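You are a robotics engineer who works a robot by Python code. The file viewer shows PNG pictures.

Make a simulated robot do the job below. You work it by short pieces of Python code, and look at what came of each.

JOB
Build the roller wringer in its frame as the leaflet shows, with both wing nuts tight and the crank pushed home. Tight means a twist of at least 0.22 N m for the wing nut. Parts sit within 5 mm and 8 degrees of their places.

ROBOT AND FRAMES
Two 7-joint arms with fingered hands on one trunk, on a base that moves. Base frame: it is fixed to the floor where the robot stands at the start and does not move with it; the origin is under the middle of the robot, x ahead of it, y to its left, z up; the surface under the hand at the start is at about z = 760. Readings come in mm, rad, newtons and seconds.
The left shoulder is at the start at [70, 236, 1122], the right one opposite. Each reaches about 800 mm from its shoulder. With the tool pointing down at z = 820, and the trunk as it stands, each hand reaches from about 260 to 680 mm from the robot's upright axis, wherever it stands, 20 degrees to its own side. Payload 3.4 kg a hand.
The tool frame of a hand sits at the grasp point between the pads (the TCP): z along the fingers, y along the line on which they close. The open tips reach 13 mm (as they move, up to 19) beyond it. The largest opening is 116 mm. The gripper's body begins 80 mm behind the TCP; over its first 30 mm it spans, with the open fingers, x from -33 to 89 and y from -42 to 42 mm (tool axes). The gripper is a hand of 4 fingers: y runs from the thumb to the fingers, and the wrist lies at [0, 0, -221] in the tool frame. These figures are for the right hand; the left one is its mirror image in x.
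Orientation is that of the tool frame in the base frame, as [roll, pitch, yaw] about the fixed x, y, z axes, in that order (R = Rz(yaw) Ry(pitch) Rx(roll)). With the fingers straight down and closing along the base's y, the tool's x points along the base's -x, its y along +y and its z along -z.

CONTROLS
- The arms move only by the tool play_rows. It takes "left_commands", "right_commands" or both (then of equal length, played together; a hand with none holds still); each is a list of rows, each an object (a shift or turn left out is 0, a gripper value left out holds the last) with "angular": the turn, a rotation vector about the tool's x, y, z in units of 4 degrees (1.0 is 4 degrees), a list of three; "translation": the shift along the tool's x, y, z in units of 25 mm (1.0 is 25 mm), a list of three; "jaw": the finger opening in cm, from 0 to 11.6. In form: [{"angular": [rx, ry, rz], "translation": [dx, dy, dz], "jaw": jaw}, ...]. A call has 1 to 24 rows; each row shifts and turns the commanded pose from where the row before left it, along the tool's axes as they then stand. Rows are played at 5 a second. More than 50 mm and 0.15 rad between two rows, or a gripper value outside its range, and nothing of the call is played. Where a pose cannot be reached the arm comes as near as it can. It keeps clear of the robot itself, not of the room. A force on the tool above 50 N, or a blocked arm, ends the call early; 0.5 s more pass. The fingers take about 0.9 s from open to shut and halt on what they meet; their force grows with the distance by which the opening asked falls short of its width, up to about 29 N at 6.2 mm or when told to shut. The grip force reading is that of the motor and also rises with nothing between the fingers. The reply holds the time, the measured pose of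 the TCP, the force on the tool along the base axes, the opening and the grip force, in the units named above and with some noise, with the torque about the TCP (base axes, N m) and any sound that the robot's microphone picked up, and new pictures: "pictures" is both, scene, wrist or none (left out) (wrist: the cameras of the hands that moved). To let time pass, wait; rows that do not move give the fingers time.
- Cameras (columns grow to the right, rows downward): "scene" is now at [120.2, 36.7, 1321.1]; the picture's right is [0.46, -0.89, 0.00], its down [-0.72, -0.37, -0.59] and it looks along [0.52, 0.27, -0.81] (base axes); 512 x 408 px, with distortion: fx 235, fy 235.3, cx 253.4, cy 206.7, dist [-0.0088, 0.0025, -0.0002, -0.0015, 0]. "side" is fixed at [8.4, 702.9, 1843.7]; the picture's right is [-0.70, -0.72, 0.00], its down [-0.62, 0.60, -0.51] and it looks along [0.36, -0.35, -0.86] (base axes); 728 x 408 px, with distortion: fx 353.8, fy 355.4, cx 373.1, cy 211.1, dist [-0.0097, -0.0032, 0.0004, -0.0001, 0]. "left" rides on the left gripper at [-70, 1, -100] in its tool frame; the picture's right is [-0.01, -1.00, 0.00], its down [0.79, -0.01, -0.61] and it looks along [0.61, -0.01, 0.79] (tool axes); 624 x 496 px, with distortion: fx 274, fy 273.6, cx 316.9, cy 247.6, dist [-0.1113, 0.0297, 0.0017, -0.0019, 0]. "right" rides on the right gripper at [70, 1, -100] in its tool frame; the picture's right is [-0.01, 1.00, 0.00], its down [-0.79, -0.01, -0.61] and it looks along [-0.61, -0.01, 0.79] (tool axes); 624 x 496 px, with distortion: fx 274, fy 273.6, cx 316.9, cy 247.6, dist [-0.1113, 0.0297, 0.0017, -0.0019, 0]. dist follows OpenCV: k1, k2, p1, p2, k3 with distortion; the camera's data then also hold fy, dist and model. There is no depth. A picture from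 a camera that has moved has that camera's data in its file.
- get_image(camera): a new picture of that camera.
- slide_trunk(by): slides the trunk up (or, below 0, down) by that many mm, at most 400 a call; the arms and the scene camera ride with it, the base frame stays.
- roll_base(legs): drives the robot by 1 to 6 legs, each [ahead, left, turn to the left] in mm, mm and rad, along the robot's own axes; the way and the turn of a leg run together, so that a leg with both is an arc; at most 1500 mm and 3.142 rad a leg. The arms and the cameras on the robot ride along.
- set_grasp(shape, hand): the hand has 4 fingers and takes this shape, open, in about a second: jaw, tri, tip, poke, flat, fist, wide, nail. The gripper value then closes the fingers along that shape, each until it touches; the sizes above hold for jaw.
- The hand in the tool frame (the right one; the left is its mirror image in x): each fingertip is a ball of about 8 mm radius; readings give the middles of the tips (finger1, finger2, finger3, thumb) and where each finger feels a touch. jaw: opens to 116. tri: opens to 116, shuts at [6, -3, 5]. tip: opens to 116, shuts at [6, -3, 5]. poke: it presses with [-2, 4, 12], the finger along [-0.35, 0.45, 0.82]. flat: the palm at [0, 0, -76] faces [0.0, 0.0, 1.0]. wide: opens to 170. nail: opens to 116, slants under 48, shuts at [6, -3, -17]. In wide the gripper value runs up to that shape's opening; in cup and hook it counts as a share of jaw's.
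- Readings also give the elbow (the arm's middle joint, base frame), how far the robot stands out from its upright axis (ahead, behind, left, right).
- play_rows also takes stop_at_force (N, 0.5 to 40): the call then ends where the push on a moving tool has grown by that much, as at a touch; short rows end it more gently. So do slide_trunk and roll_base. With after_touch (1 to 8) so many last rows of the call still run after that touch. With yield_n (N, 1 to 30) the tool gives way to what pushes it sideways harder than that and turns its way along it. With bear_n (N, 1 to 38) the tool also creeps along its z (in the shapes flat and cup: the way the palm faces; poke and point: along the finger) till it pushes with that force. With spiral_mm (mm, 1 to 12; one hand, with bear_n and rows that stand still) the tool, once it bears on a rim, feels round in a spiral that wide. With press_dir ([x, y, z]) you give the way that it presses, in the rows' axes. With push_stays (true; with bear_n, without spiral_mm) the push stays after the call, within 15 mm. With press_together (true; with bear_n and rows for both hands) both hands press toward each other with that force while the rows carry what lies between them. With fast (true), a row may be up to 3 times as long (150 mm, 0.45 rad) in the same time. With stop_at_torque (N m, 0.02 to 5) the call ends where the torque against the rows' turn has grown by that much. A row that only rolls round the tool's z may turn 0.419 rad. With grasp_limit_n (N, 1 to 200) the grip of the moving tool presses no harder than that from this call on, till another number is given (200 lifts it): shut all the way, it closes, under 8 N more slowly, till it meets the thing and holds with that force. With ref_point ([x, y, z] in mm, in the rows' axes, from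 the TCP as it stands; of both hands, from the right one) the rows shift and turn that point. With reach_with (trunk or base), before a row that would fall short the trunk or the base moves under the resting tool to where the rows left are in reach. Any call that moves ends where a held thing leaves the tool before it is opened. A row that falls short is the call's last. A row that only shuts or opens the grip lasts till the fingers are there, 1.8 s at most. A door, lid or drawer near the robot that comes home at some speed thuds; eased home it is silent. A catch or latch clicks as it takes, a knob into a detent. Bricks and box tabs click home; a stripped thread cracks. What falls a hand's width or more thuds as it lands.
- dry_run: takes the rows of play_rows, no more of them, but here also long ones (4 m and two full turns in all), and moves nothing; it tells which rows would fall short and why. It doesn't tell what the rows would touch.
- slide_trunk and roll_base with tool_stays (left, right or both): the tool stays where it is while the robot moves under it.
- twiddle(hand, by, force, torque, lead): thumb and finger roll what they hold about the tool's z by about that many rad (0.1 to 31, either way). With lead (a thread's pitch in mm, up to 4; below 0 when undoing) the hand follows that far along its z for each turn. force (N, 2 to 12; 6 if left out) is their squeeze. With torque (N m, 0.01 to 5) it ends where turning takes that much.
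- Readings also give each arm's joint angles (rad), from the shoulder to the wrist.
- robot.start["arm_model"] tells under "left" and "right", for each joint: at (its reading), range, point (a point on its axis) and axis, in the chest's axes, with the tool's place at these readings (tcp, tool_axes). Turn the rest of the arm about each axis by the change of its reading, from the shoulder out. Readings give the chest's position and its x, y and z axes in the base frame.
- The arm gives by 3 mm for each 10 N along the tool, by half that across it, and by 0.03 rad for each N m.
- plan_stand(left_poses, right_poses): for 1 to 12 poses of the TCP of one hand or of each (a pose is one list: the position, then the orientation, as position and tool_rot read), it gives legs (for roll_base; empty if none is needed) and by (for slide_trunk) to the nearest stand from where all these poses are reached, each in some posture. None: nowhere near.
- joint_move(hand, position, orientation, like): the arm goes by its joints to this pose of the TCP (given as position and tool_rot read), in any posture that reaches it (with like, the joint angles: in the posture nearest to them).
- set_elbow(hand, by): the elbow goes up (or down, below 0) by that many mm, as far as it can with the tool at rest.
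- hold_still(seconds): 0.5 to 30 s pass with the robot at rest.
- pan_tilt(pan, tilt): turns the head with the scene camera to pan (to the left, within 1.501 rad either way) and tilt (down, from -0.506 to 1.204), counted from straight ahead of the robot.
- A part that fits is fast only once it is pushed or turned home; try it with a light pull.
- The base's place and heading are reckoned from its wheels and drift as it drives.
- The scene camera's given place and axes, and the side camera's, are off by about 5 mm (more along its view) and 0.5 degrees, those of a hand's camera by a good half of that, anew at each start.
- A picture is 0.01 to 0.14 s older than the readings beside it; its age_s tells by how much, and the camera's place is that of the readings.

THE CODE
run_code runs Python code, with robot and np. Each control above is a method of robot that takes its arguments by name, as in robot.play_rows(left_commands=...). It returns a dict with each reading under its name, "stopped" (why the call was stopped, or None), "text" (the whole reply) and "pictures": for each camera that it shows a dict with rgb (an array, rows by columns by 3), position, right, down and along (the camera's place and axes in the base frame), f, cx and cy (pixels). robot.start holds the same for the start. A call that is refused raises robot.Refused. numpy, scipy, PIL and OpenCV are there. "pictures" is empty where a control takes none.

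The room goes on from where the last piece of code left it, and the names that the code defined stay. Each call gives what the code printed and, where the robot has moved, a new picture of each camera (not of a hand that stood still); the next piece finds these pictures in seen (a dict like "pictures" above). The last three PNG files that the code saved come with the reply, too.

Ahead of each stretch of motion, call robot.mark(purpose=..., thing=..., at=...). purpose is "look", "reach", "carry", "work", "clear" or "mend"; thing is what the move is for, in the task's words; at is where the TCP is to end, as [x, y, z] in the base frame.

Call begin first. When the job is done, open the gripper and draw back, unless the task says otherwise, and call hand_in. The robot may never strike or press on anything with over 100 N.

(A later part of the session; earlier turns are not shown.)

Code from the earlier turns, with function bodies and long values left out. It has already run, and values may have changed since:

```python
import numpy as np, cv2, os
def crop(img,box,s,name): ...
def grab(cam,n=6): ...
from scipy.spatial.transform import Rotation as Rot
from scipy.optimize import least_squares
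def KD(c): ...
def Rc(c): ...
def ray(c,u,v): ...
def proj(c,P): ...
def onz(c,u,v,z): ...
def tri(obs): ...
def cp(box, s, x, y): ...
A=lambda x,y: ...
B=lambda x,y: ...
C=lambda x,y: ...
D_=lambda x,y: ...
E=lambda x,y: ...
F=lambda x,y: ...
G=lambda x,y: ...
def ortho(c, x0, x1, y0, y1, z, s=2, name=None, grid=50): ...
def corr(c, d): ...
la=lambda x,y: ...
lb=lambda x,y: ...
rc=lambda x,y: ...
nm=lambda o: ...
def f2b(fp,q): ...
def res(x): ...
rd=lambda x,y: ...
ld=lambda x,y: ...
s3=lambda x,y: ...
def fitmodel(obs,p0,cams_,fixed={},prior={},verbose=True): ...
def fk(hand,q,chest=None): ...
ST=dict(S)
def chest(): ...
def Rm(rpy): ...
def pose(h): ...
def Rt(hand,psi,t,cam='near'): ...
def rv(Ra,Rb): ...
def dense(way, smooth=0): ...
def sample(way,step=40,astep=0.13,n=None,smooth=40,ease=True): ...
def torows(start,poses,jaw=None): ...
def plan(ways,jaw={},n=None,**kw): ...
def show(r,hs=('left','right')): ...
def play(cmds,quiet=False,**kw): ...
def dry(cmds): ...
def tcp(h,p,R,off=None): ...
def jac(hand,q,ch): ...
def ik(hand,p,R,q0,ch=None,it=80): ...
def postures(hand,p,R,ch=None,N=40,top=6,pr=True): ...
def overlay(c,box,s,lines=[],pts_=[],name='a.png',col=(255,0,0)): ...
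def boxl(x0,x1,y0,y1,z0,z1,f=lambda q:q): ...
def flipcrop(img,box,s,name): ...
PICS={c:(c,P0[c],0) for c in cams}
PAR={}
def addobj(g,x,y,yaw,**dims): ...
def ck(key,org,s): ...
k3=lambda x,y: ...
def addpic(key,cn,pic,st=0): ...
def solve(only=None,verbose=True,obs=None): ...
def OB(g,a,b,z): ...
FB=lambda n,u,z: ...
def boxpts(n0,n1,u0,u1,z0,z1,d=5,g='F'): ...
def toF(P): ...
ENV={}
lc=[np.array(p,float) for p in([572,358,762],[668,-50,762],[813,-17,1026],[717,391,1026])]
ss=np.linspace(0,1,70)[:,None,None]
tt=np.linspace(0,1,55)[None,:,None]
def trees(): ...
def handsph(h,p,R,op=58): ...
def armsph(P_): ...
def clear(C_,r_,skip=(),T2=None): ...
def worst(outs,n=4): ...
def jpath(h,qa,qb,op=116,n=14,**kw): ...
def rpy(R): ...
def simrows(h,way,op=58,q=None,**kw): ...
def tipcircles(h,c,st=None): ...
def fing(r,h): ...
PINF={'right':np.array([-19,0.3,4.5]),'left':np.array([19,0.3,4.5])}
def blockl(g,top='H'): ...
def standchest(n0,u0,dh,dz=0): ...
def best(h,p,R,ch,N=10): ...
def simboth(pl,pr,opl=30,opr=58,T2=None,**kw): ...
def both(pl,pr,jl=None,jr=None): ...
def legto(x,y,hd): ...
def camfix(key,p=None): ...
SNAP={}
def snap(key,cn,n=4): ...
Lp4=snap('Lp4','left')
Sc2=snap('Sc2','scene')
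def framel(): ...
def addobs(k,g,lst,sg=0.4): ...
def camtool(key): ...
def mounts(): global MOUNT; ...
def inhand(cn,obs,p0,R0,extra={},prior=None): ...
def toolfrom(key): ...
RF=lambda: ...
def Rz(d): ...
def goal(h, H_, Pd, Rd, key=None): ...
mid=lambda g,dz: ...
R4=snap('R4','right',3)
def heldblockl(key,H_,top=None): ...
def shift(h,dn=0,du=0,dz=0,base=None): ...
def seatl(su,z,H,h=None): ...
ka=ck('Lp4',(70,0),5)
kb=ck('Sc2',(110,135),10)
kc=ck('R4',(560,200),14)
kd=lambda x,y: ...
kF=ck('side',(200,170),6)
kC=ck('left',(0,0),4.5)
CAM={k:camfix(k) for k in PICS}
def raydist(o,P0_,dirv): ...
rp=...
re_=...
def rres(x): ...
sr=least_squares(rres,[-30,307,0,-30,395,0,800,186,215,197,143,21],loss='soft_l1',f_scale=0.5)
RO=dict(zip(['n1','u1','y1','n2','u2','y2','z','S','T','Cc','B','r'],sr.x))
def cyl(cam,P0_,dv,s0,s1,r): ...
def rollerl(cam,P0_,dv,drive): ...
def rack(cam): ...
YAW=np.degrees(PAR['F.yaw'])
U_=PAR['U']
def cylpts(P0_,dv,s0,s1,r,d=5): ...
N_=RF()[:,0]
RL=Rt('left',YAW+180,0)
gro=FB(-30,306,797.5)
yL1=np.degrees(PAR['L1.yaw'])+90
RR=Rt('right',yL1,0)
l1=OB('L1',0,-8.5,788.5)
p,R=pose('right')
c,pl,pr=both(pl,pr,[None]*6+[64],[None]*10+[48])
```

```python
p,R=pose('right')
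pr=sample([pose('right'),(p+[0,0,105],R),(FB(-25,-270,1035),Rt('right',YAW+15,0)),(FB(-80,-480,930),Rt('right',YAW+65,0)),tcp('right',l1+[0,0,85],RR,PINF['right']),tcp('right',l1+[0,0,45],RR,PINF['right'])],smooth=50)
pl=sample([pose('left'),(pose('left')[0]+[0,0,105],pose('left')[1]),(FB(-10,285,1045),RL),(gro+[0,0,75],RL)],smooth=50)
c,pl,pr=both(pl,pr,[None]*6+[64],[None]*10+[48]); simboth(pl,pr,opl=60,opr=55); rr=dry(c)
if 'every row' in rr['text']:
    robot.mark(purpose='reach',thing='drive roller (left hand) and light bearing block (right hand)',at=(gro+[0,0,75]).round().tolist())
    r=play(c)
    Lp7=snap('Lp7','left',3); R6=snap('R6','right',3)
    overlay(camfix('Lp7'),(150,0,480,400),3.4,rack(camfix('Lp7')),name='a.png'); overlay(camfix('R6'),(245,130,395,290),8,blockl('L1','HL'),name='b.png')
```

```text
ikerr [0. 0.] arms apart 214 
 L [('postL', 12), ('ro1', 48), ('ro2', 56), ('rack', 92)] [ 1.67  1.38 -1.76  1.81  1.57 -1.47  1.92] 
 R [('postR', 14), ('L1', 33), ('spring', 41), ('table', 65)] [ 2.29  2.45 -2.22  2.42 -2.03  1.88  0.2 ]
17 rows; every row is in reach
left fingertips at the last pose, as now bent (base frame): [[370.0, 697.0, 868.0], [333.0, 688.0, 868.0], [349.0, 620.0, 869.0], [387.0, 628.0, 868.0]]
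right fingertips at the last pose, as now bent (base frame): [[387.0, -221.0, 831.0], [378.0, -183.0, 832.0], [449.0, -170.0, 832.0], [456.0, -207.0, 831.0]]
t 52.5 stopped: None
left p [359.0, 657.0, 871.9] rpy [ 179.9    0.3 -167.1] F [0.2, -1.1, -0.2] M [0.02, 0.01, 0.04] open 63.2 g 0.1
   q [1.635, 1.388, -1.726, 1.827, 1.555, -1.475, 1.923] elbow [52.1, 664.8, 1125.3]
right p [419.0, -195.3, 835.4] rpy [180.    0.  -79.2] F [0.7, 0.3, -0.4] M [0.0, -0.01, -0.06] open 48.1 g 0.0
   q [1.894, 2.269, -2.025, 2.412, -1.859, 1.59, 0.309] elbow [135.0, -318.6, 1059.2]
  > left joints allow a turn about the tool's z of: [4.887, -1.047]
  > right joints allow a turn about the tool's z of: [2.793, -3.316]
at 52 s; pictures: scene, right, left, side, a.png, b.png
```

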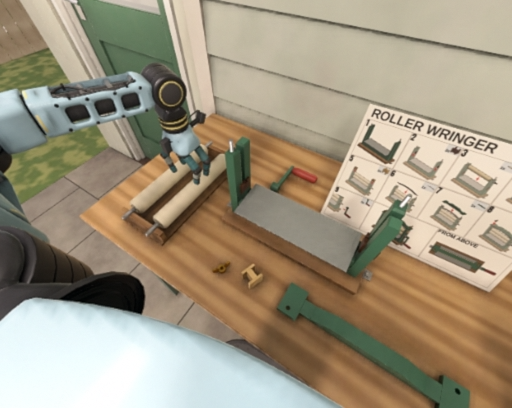

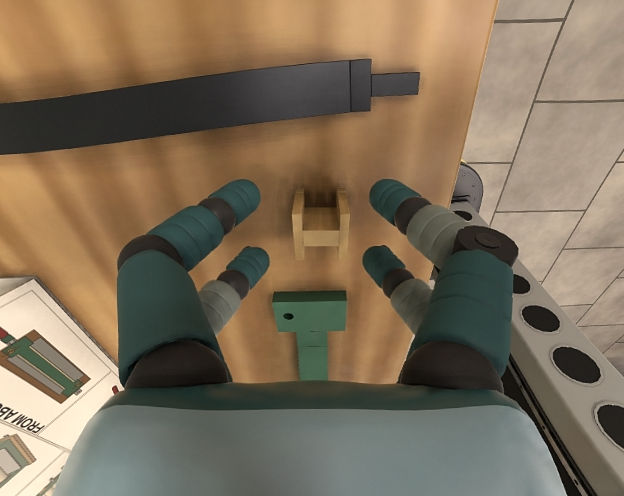

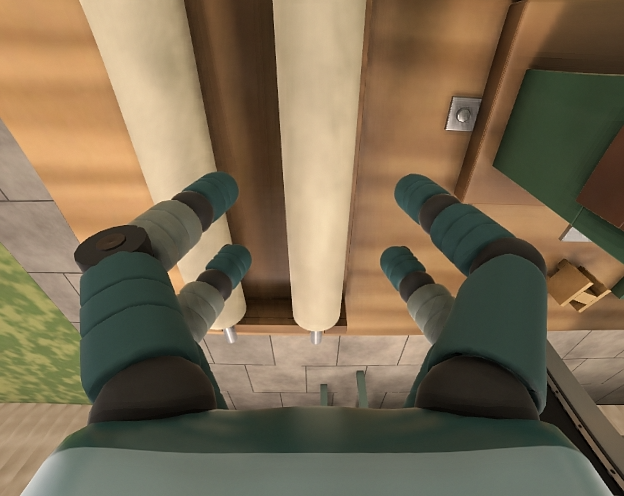

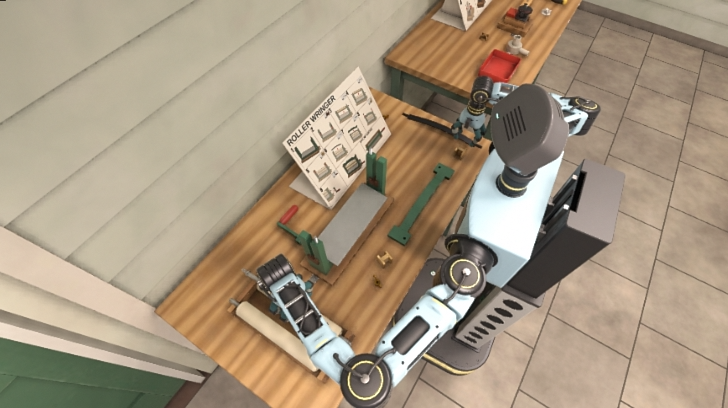

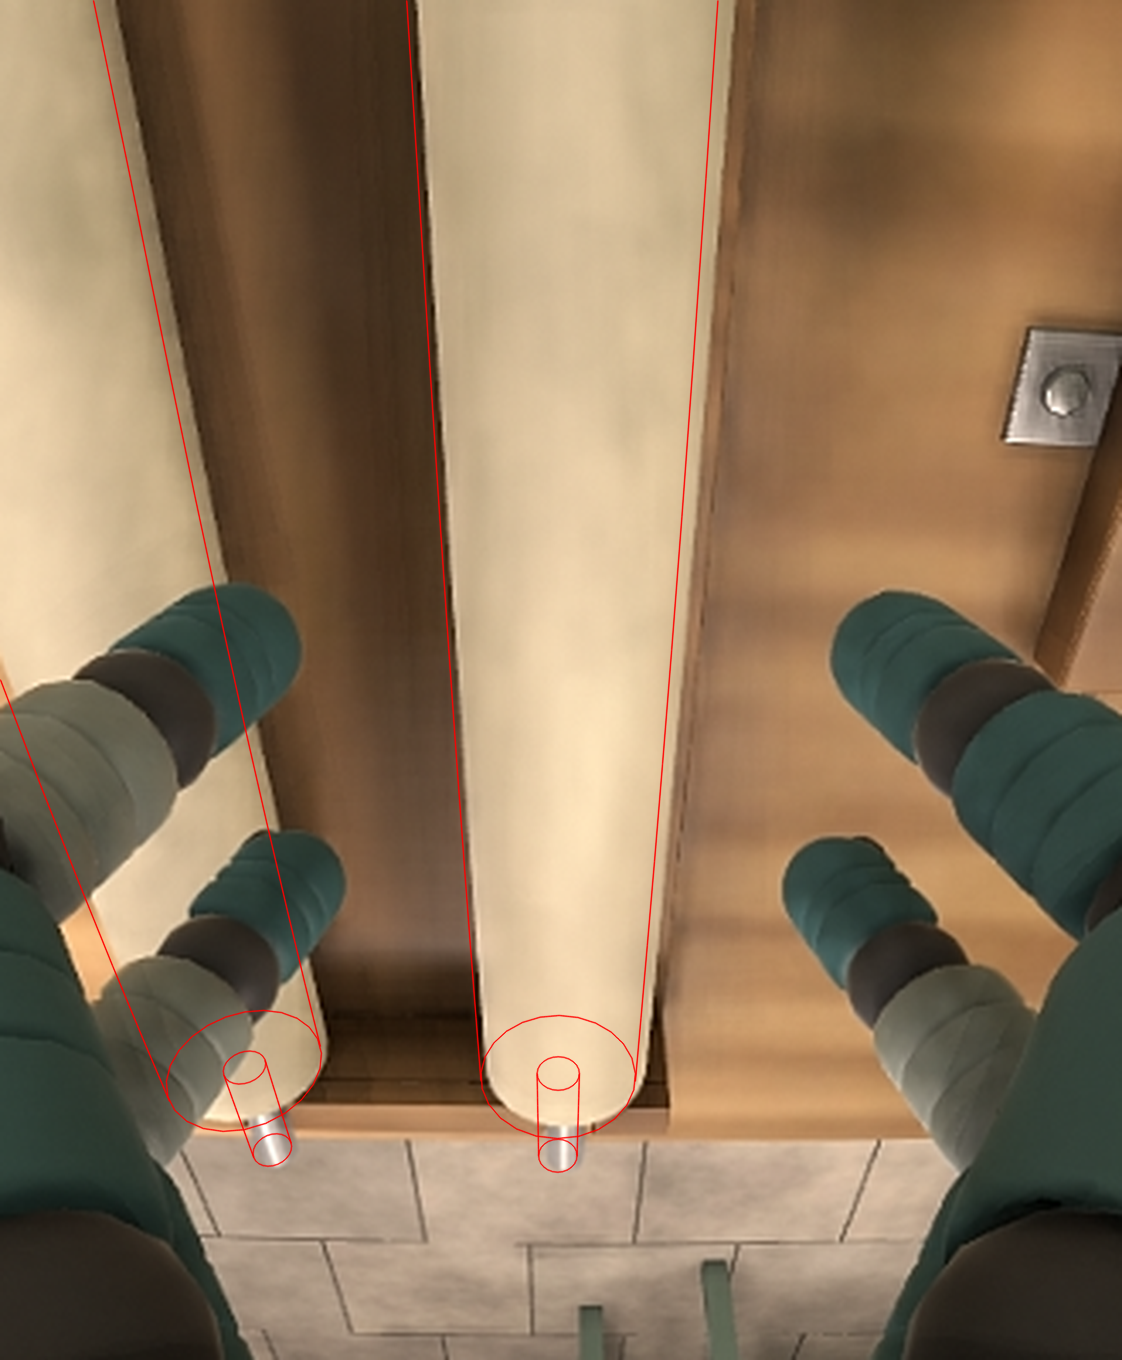

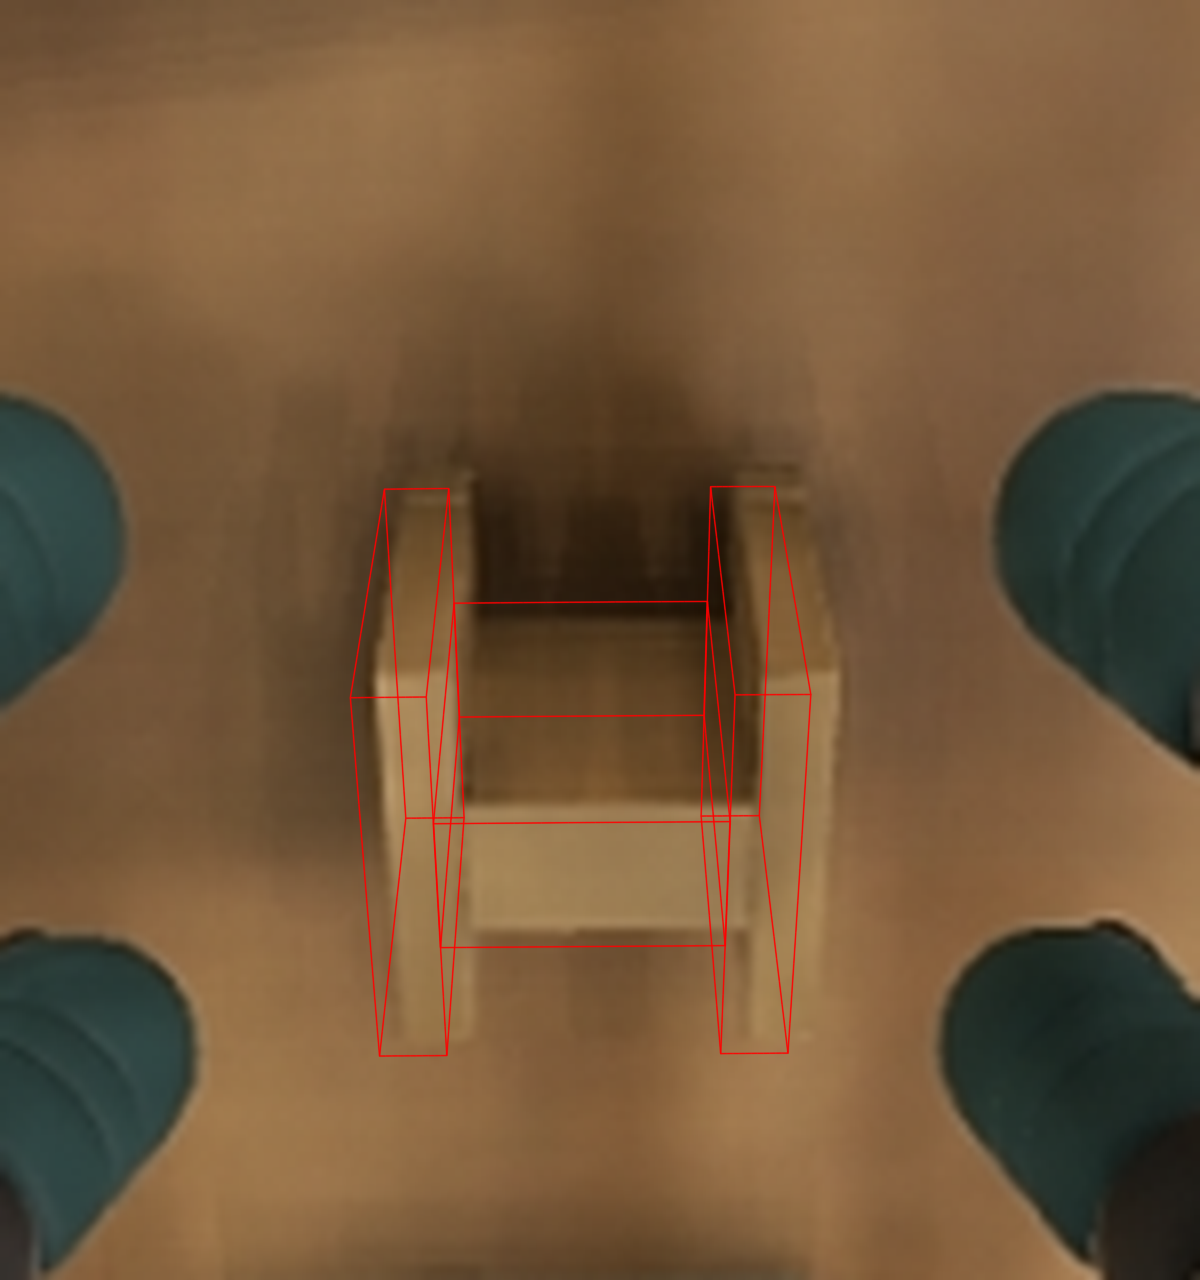

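```python
k=ck('R6',(245,130),8)
addobs(k,'L1',[((410,470),'a,-b,z0'),((472,470),'a-ft,-b,z0'),((738,466),'-a+ft,-b,z0'),((802,466),'-a,-b,z0'),((377,675),'a,-b,HL'),((452,675),'a-ft,-b,HL'),((760,672),'-a+ft,-b,HL'),((838,670),'-a,-b,HL'),((402,1042),'a,b,HL'),((472,1042),'a-ft,b,HL'),((752,1040),'-a+ft,b,HL'),((820,1040),'-a,b,HL'),((465,805),'a-ft,-w,HL'),((757,803),'-a+ft,-w,HL'),((470,928),'a-ft,w,HL'),((750,928),'-a+ft,w,HL')])
solve(only=['L1.','HL','R6~'])
CAM={k:camfix(k) for k in PICS}
k7=ck('Lp7',(150,0),3.4)
re_[1]+=[k7(415,5),k7(737,5),k7(449,560),k7(696,560),k7(484,1040),k7(650,1040)]; rp[1]+=[(k7(560,1155),'-S')]
re_[2]+=[k7(113,5),k7(218,540),k7(325,1040)]; rp[2]+=[(k7(275,1150),'-S')]
re_[1]+=re_[1][-6:]*2; re_[2]+=re_[2][-3:]*2
sr=least_squares(rres,sr.x,loss='soft_l1',f_scale=0.5); print(sr.x,np.degrees(sr.x[[2,5]])); RO=dict(zip(['n1','u1','y1','n2','u2','y2','z','S','T','Cc','B','r'],sr.x))
for key,h in(('Lp7','left'),('R6','right')): print(toolfrom(key)[0]-pose(h)[0])
crop(R6['rgb'],(300,40,440,130),10,'a.png'); crop(R6['rgb'],(255,275,365,385),10,'b.png')
```

```text
{'L1.x': 410.7, 'L1.y': -167.9, 'L1.yaw': 0.194, 'HL': 796.8}
scene [-2.    1.92  3.13] [ 0.22 -0.28 -0.23]
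left [0.58 0.36 2.71] [-0.33 -0.05 -0.03]
right [ 1.42 -0.77 -3.13] [ 0.13  0.17 -0.1 ]
side [ 0.97 -3.18  0.74] [ 0.03  0.23 -0.19]
left rms 0.47 [('F', 's+ch,-U+t-ch,zt', [0.4, 1.8])]
right rms 0.40 []
scene rms 0.36 []
side rms 0.30 []
R1 rms 0.27 []
Lp1 rms 0.28 []
Lp3 rms 0.60 [('F', 's,U-t,zs', [-1.5, -1.3])]
R2 rms 0.14 []
Lp4 rms 0.48 []
R3 rms 0.39 []
Sc2 rms 0.33 []
R6 rms 0.31 []
[-30.31 303.69  -0.   -29.54 393.49  -0.   802.03 184.65 220.   199.58 146.16  22.29] [-0.14 -0.09]
[ 0.93 -1.57  0.52]
[ 1.34 -0.24 -0.06]
at 52 s; pictures: a.png, b.png
```

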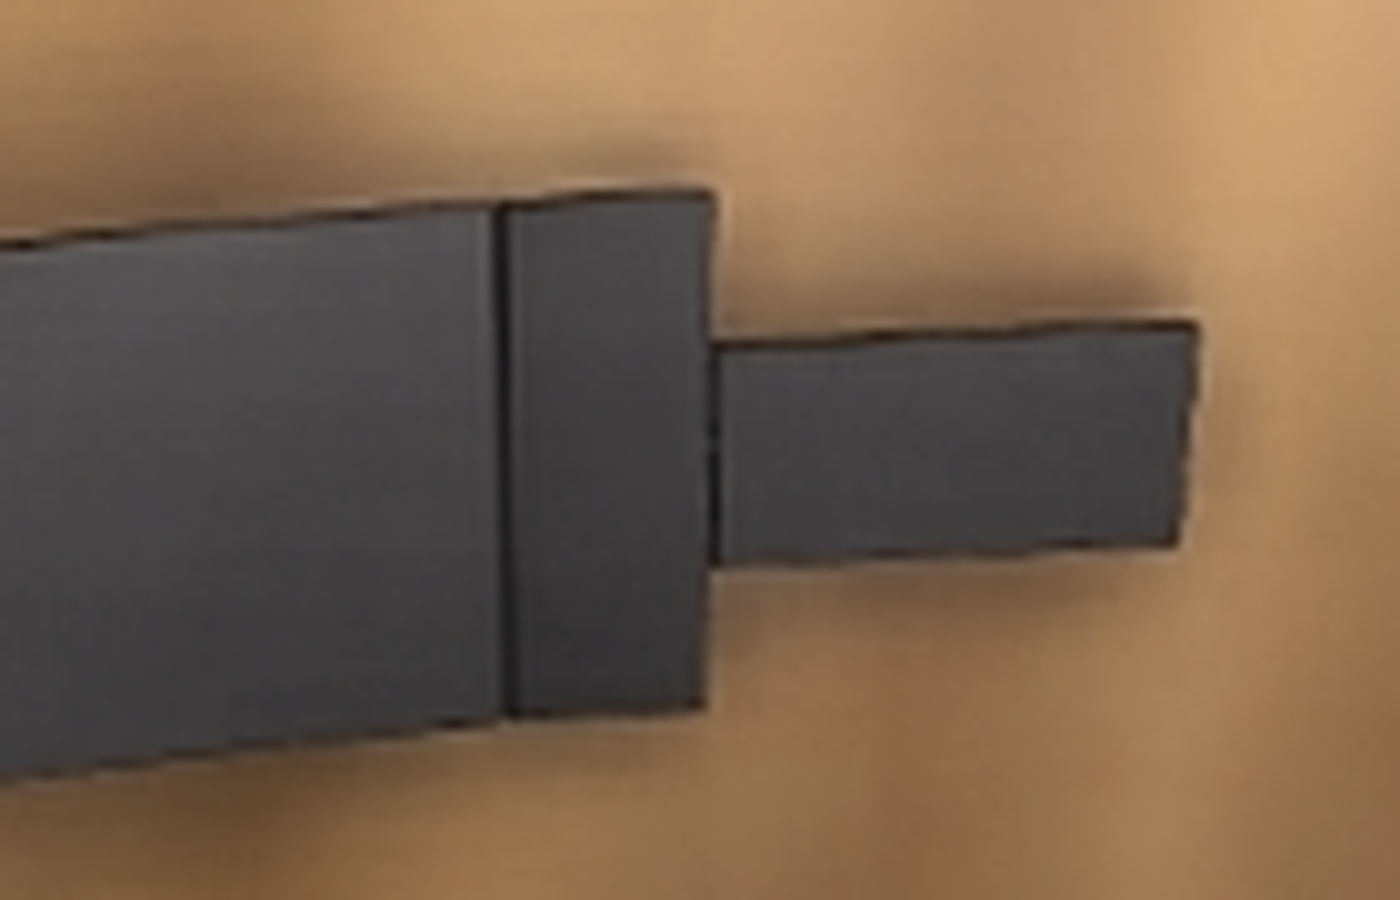

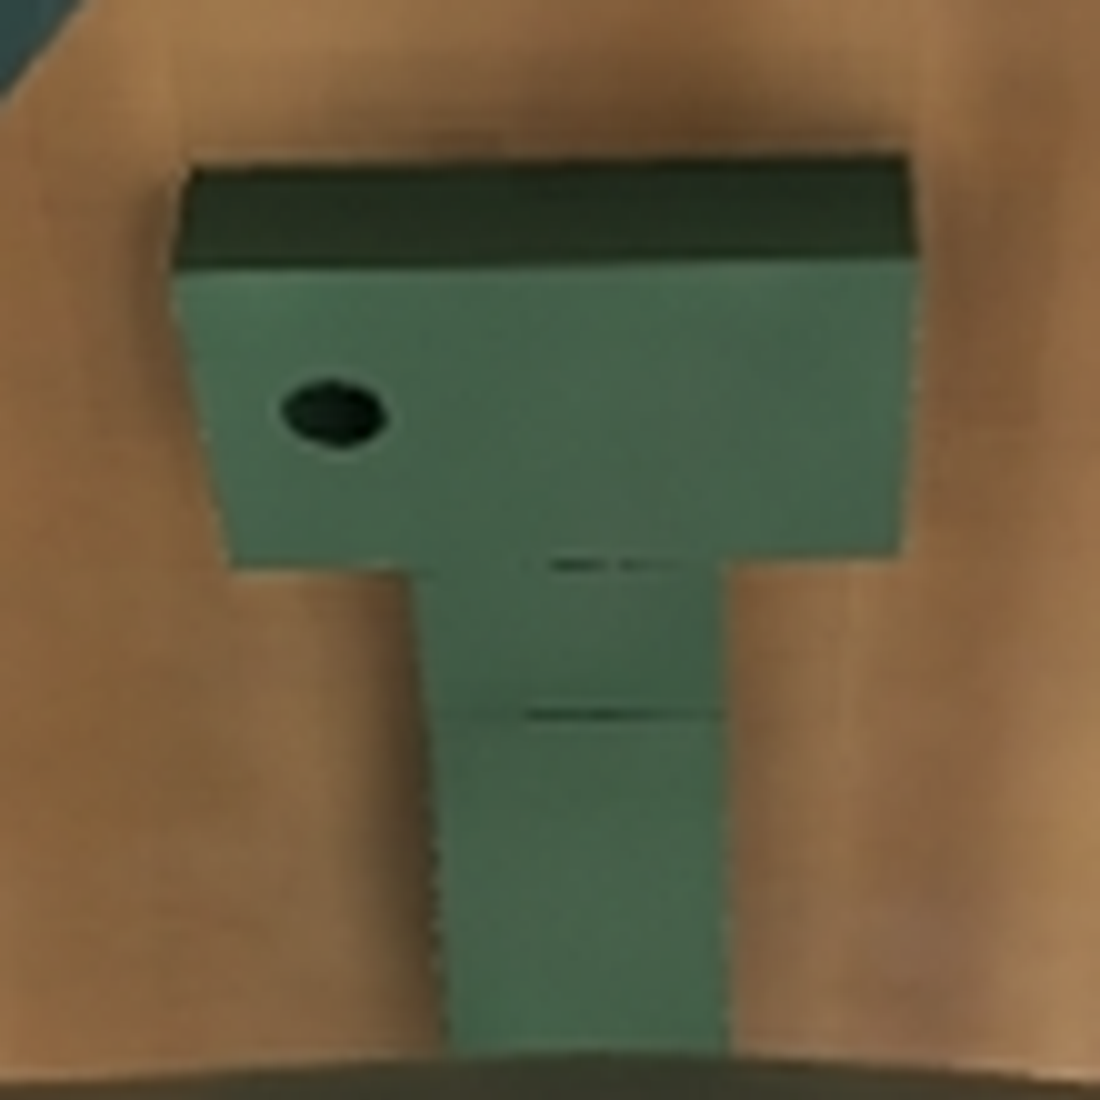

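```python
def rel(key,g):
    h=PICS[key][0]; pc,Rcm=toolfrom(key); st=SNAP[key]; pr_,Rr=np.array(st[h+'_position']),Rm(st[h+'_tool_rot'])
    return g[0]+(pr_-pc),Rr@Rcm.T@g[1]
RL=Rt('left',YAW+180+np.degrees(RO['y1']),0); gl=rel('Lp7',(FB(RO['n1']+2,RO['u1'],801.0),RL))
RR=Rt('right',np.degrees(PAR['L1.yaw'])+90,0); gr=rel('R6',tcp('right',OB('L1',0,-8.5,788.5),RR,PINF['right']))
robot.mark(purpose='reach',thing='drive roller and light bearing block',at=gl[0].round().tolist())
c=plan({'left':[gl],'right':[gr]},step=22); c['left_commands']+=[{},{}]; c['right_commands']+=[{},{'jaw':2.0}]
r=play(c); fing(r,'right')
if not r['stopped']:
    r=play({'left_commands':[{'jaw':0}]},grasp_limit_n=200); fing(r,'left')
    Lp8=snap('Lp8','left',3); R7=snap('R7','right',3)
    overlay(camfix('Lp8'),(150,0,480,420),3.3,rack(camfix('Lp8')),name='a.png'); crop(R7['rgb'],(265,200,375,330),10,'b.png')
```

```text
t 59.0 stopped: None
left p [362.7, 660.3, 800.6] rpy [ 179.9   -0.1 -167. ] F [-0.5, 0.9, 0.4] M [-0.01, -0.01, 0.03] open 63.2 g 0.1
   q [1.492, 1.325, -1.784, 1.747, 1.497, -1.292, 1.922] elbow [69.2, 667.1, 1110.6]
right p [413.6, -193.3, 793.0] rpy [180.   -0.1 -78.7] F [0.1, 0.5, 0.3] M [-0.01, 0.01, -0.03] open 26.1 g 12.2
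   q [1.864, 2.257, -2.171, 2.375, -1.967, 1.456, 0.312] elbow [138.9, -319.5, 1060.7]
  > left_mean force: [0.06, -0.03, -0.14]
  > right_mean force: [-0.02, 0.1, -0.13]
  > right_touch: [-, [-19.7, 17.2, 4.6], [-18.9, -18.1, 4.7], -]
  > left joints allow a turn about the tool's z of: [4.887, -1.047]
  > right joints allow a turn about the tool's z of: [2.793, -3.316]
59.0 open 26.1 g 12.2 [[19.2, 7.0, -1.4], [-19.6, 21.4, 3.9], [-18.3, -24.1, 3.8], [18.6, -11.5, 2.1]] [None, [-19.7, 17.2, 4.6], [-18.9, -18.1, 4.7], None]
t 60.8 stopped: None
left p [363.6, 658.6, 799.2] rpy [ 179.9   -0.1 -167.1] F [0.9, -2.1, 0.8] M [-0.03, 0.04, -0.01] open 39.2 g 28.4
   q [1.492, 1.323, -1.784, 1.747, 1.497, -1.29, 1.922] elbow [69.2, 667.1, 1110.6]
  > left_mean force: [0.12, -0.51, 0.19]
  > left_touch: [[-19.3, 22.1, 2.9], [19.0, 21.5, 3.3], [19.0, -23.8, 4.0], [-19.1, -22.4, 3.0]]
  > right_mean force: [-0.18, 0.04, -0.01]
  > right_touch: [-, [-18.9, 16.8, 3.8], [-19.0, -17.2, 4.4], -]
  > left joints allow a turn about the tool's z of: [4.887, -1.047]
60.8 open 39.2 g 28.4 [[-18.5, 26.0, 6.2], [18.8, 26.0, 3.6], [18.5, -26.8, 3.7], [-19.5, -26.6, 4.1]] [[-19.3, 22.1, 2.9], [19.0, 21.5, 3.3], [19.0, -23.8, 4.0], [-19.1, -22.4, 3.0]]
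at 62 s; pictures: scene, right, left, side, a.png, b.png
```

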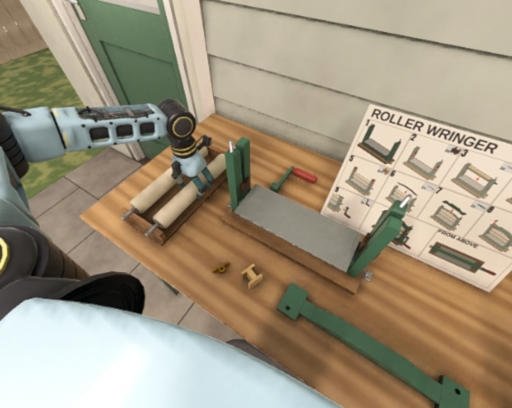

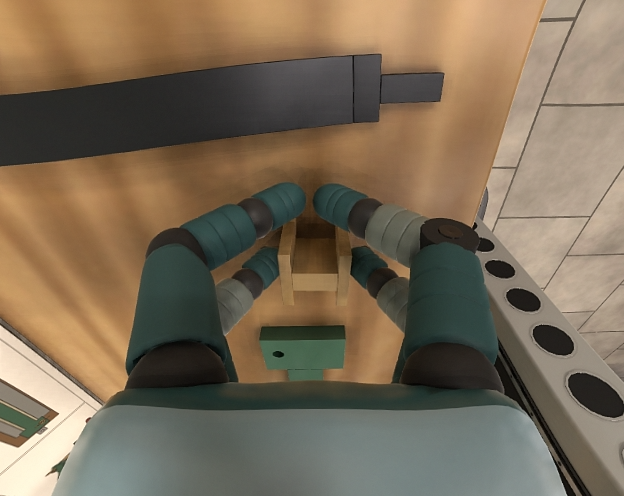

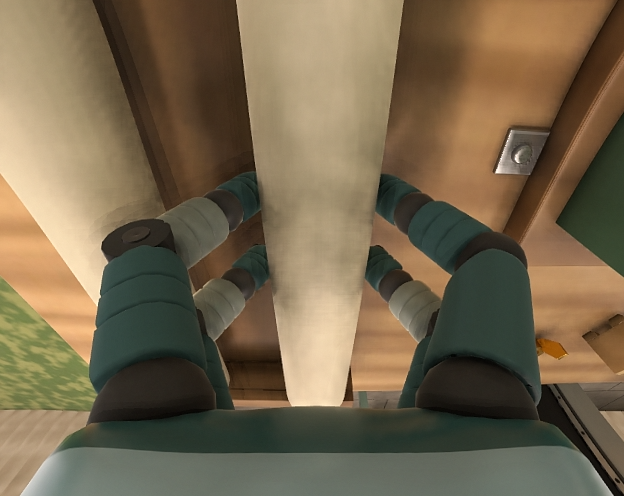

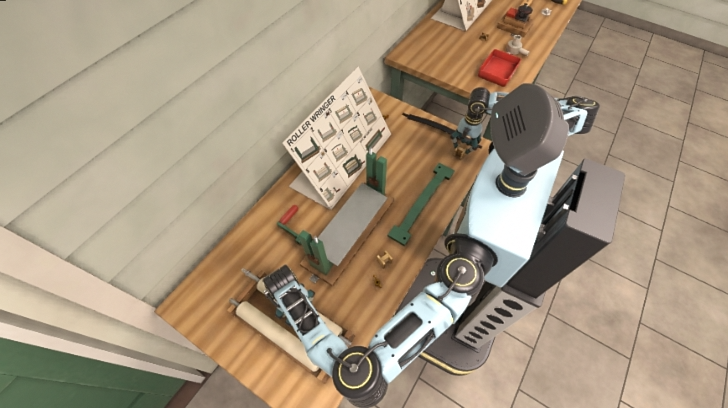

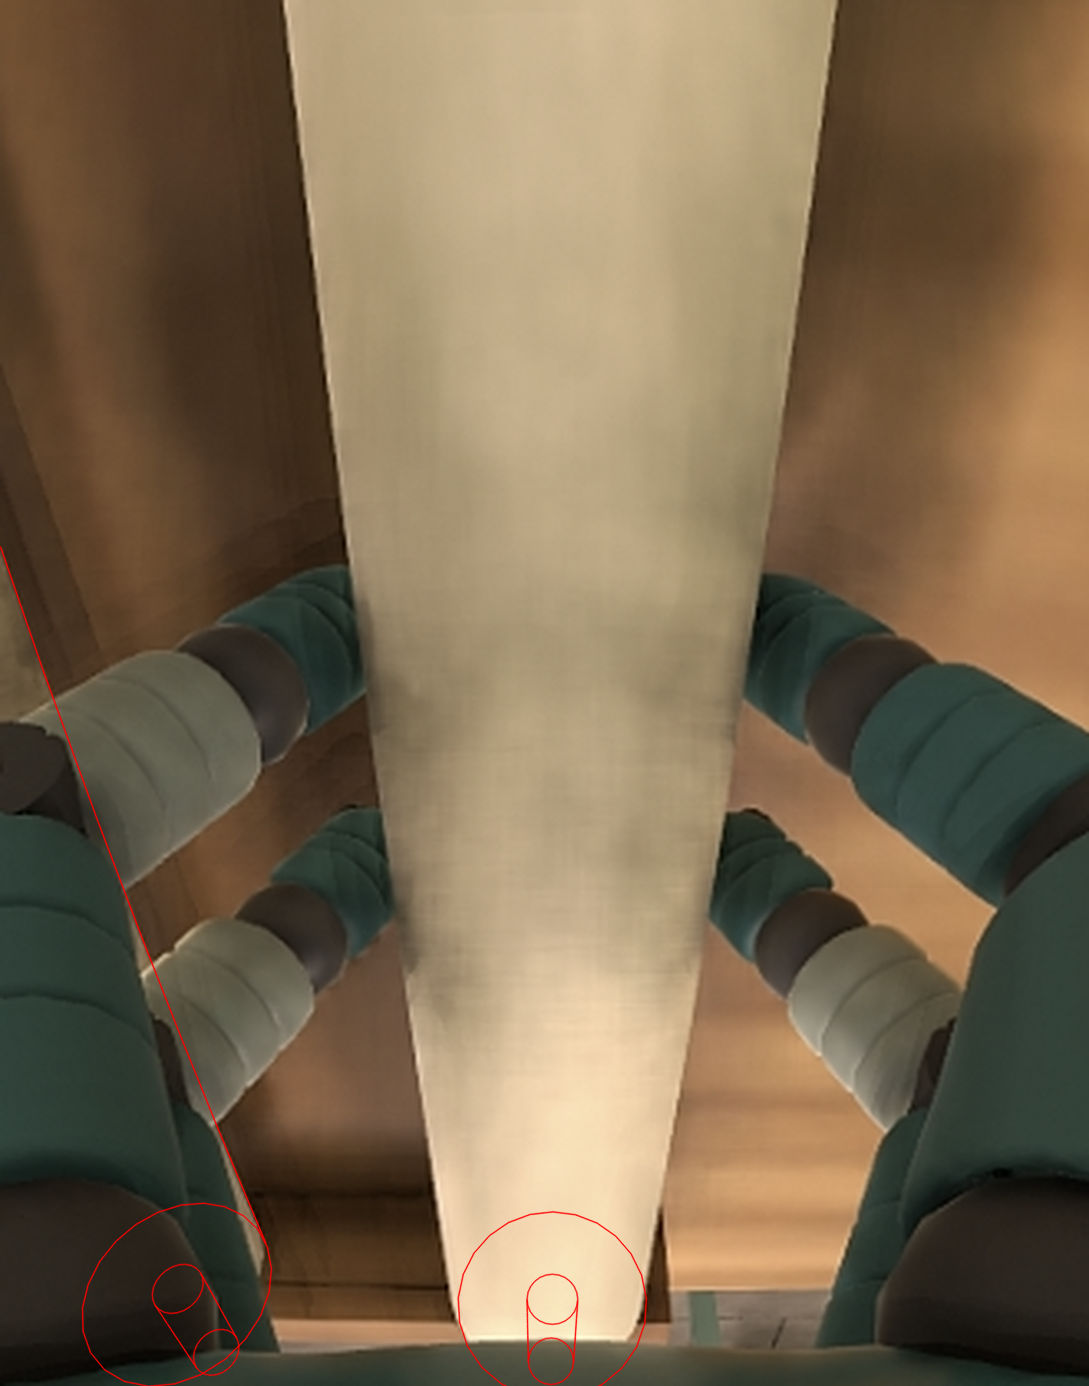

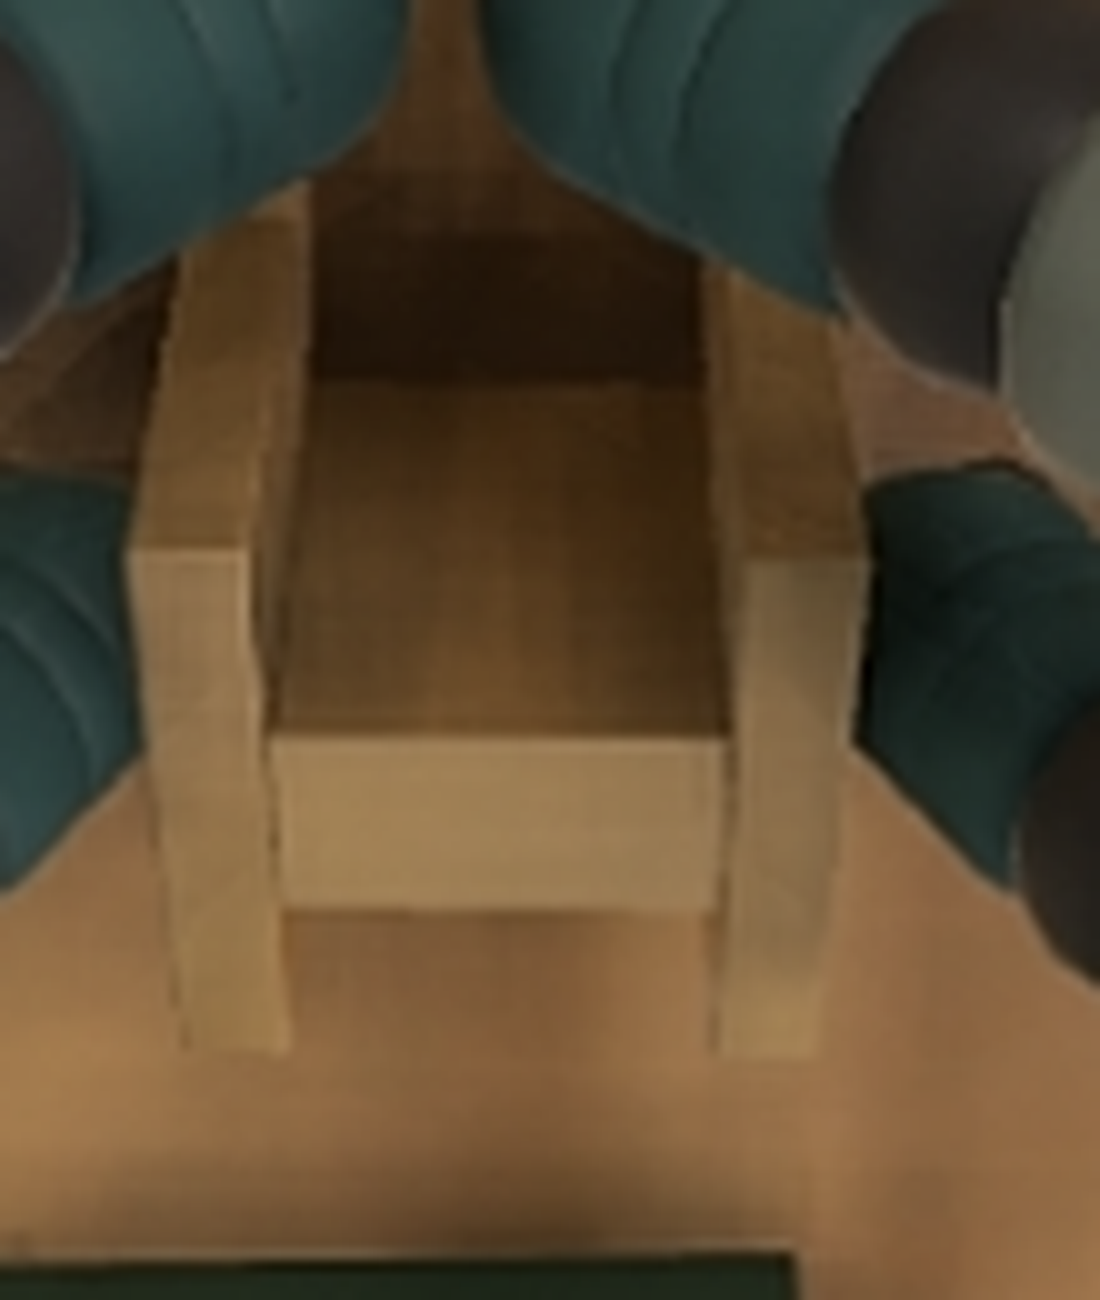

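```python
def toolof(key,P,Rw):
    p,R=toolfrom(key); return R.T@(P-p),R.T@Rw
HRo=toolof('Lp8',FB(RO['n1'],RO['u1'],RO['z']),RF()@Rz(np.degrees(RO['y1'])))   # roller frame: x toward the spigot
print(HRo[0],Rot.from_matrix(HRo[1]).as_euler('xyz',degrees=True))
def heldclear(poses,H_,pts_,rad,h,skip=()):
    q=np.array(ST[h+'_joint angles']); outs=[];dm=1e9
    for p,R in poses:
        q,e,P_=ik(h,p,R,q,it=25); C_=p+(H_[0]+pts_@H_[1].T)@R.T; outs.append(clear(C_,rad,skip=skip)); c_,d_=armsph(P_)
        dm=min(dm,(np.linalg.norm(C_[:,None]-c_[None],axis=2)-rad[:,None]-d_[None]).min())
    print('held',worst(outs),'to own arm %.0f'%dm)
sx=np.arange(-185,221,10.); ropts=np.stack([sx,0*sx,0*sx],1); rorad=np.where(np.abs(sx)<130,22.3,np.where(np.abs(sx)<150,12,7))
ENV.pop('ro1');ENV.pop('L1');trees()
gl=goal('left',HRo,FB(0,0,1002),RF()@Rz(-90))
p,R=pose('left')
wayl=[pose('left'),(p+[0,0,60],R),(FB(-25,295,1000),R),(FB(-15,250,1075),Rz(-20)@R),(FB(0,60,1075),Rz(-85)@R),(gl[0]+[0,0,55],gl[1]),gl]
pl=sample(wayl,smooth=50)
p,R=pose('right')
pr=sample([pose('right'),(p+[0,0,70],R),(FB(-50,-440,990),Rt('right',YAW+55,0)),(FB(30,-305,1075),Rt('right',YAW,0))],smooth=60)
c,pl,pr=both(pl,pr); simboth(pl,pr,opl=40,opr=32); heldclear(pl,HRo,ropts,rorad,'left',skip=('rack',)); rr=dry(c)
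```

```text
[ 3.31 -1.41 -1.47] [ 179.89    0.12 -179.98]
ikerr [0. 0.] arms apart 165 
 L [('ro2', 33), ('rack', 38), ('postL', 42), ('table', 45)] [ 1.76  0.56 -1.49  1.75  1.76 -1.72  1.12] 
 R [('spring', 18), ('table', 39), ('bar', 86), ('postR', 115)] [ 2.2   0.85 -1.82  1.73 -1.13  1.74  2.52]
held [('postR', 1), ('postL', 1), ('table', 37), ('ro2', 49)] to own arm 64
20 rows; every row is in reach
left fingertips at the last pose, as now bent (base frame): [[492.0, 352.0, 997.0], [483.0, 389.0, 999.0], [431.0, 377.0, 998.0], [440.0, 340.0, 998.0]]
right fingertips at the last pose, as now bent (base frame): [[536.0, 77.0, 1078.0], [569.0, 100.0, 1074.0], [580.0, 56.0, 1073.0], [540.0, 58.0, 1076.0]]
at 64 s; pictures: scene, side
```

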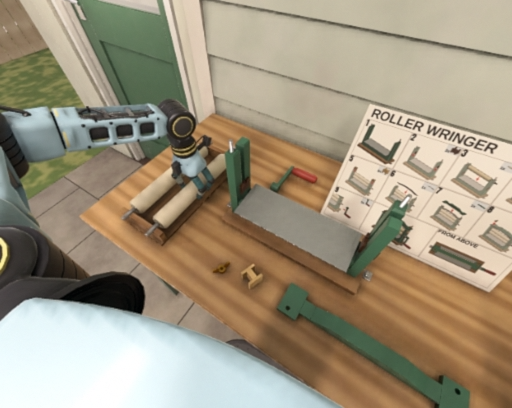

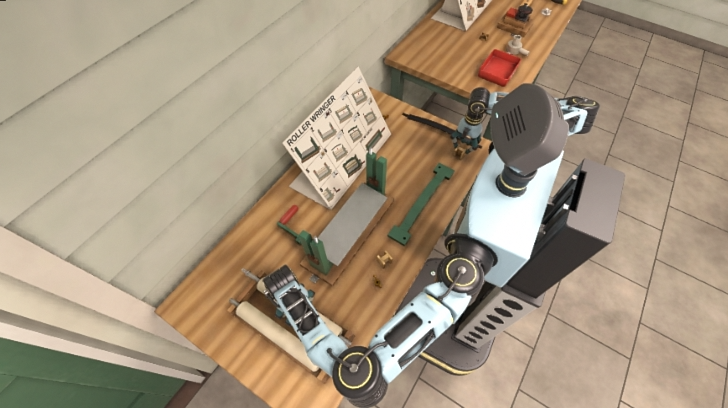

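```python
gl=goal('left',HRo,FB(0,0,1008),RF()@Rz(-90)); wayl[-2]=(gl[0]+[0,0,52],gl[1]); wayl[-1]=gl
pl=sample(wayl,smooth=44,step=34,astep=0.12); pl=pl+[pl[-1]]
pr=sample([pose('right'),(pose('right')[0]+[0,0,70],pose('right')[1]),(FB(-50,-440,990),Rt('right',YAW+55,0)),(FB(30,-305,1075),Rt('right',YAW,0))],smooth=60,n=len(pl)-4)
c,pl,pr=both(pl,pr); heldclear(pl[:-3],HRo,ropts,rorad,'left',skip=('rack',)); print(len(pl))
robot.mark(purpose='carry',thing='drive roller',at=gl[0].round().tolist())
r=play(c); fing(r,'left')
Lp9=snap('Lp9','left',3); R8=snap('R8','right',3); Sc4=snap('Sc4','scene'); Sd2=snap('Sd2','side')
def heldroller(key,H_,drive,cam):
    p,R=toolfrom(key); P=p+R@H_[0]; dv=(R@H_[1])[:,0]; return rollerl(cam,P,dv,drive),P,dv
L,P,dv=heldroller('Lp9',HRo,True,camfix('R8')); print(toF(P),toF(P+165*dv),toF(P-165*dv))
overlay(camfix('R8'),(424,0,624,220),6,framel()+L,name='a.png'); overlay(camfix('Sc4'),(205,110,435,250),6,framel()+heldroller('Lp9',HRo,True,camfix('Sc4'))[0],name='b.png')
```

```text
held [('postL', 21), ('postR', 30), ('table', 34), ('ro2', 48)] to own arm 63
23
t 69.4 stopped: None
left p [461.5, 363.5, 1007.6] rpy [-180.     0.1  103.3] F [-0.9, -0.1, -7.9] M [0.0, -0.05, -0.04] open 38.8 g 29.2
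   q [1.827, 0.567, -1.529, 1.758, 1.813, -1.703, 1.131] elbow [250.1, 580.9, 1183.5]
right p [554.8, 74.5, 1076.5] rpy [ 179.7    0.3 -166.4] F [-0.6, -0.1, -0.4] M [-0.01, -0.01, -0.03] open 26.1 g 11.4
   q [2.168, 0.892, -1.744, 1.772, -1.15, 1.775, 2.536] elbow [422.1, -193.8, 1224.2]
  > left_touch: [[-18.5, 20.4, 3.4], [18.9, 20.9, 3.3], [19.3, -23.4, 2.1], [-18.6, -21.2, 2.9]]
  > right_touch: [-, [-19.2, 16.3, 4.3], [-19.2, -17.7, 4.2], -]
  > left joints allow a turn about the tool's z of: [4.014, -1.92]
  > right joints allow a turn about the tool's z of: [0.524, -5.585]
69.4 open 38.8 g 29.2 [[-18.5, 26.0, 6.2], [18.8, 26.0, 3.6], [18.5, -26.8, 3.7], [-19.5, -26.6, 4.1]] [[-18.5, 20.4, 3.4], [18.9, 20.9, 3.3], [19.3, -23.4, 2.1], [-18.6, -21.2, 2.9]]
[   0.49   -0.06 1009.48] [   0.89 -165.06 1009.85] [   0.09  164.93 1009.1 ]
at 71 s; pictures: scene, right, left, side, a.png, b.png
```

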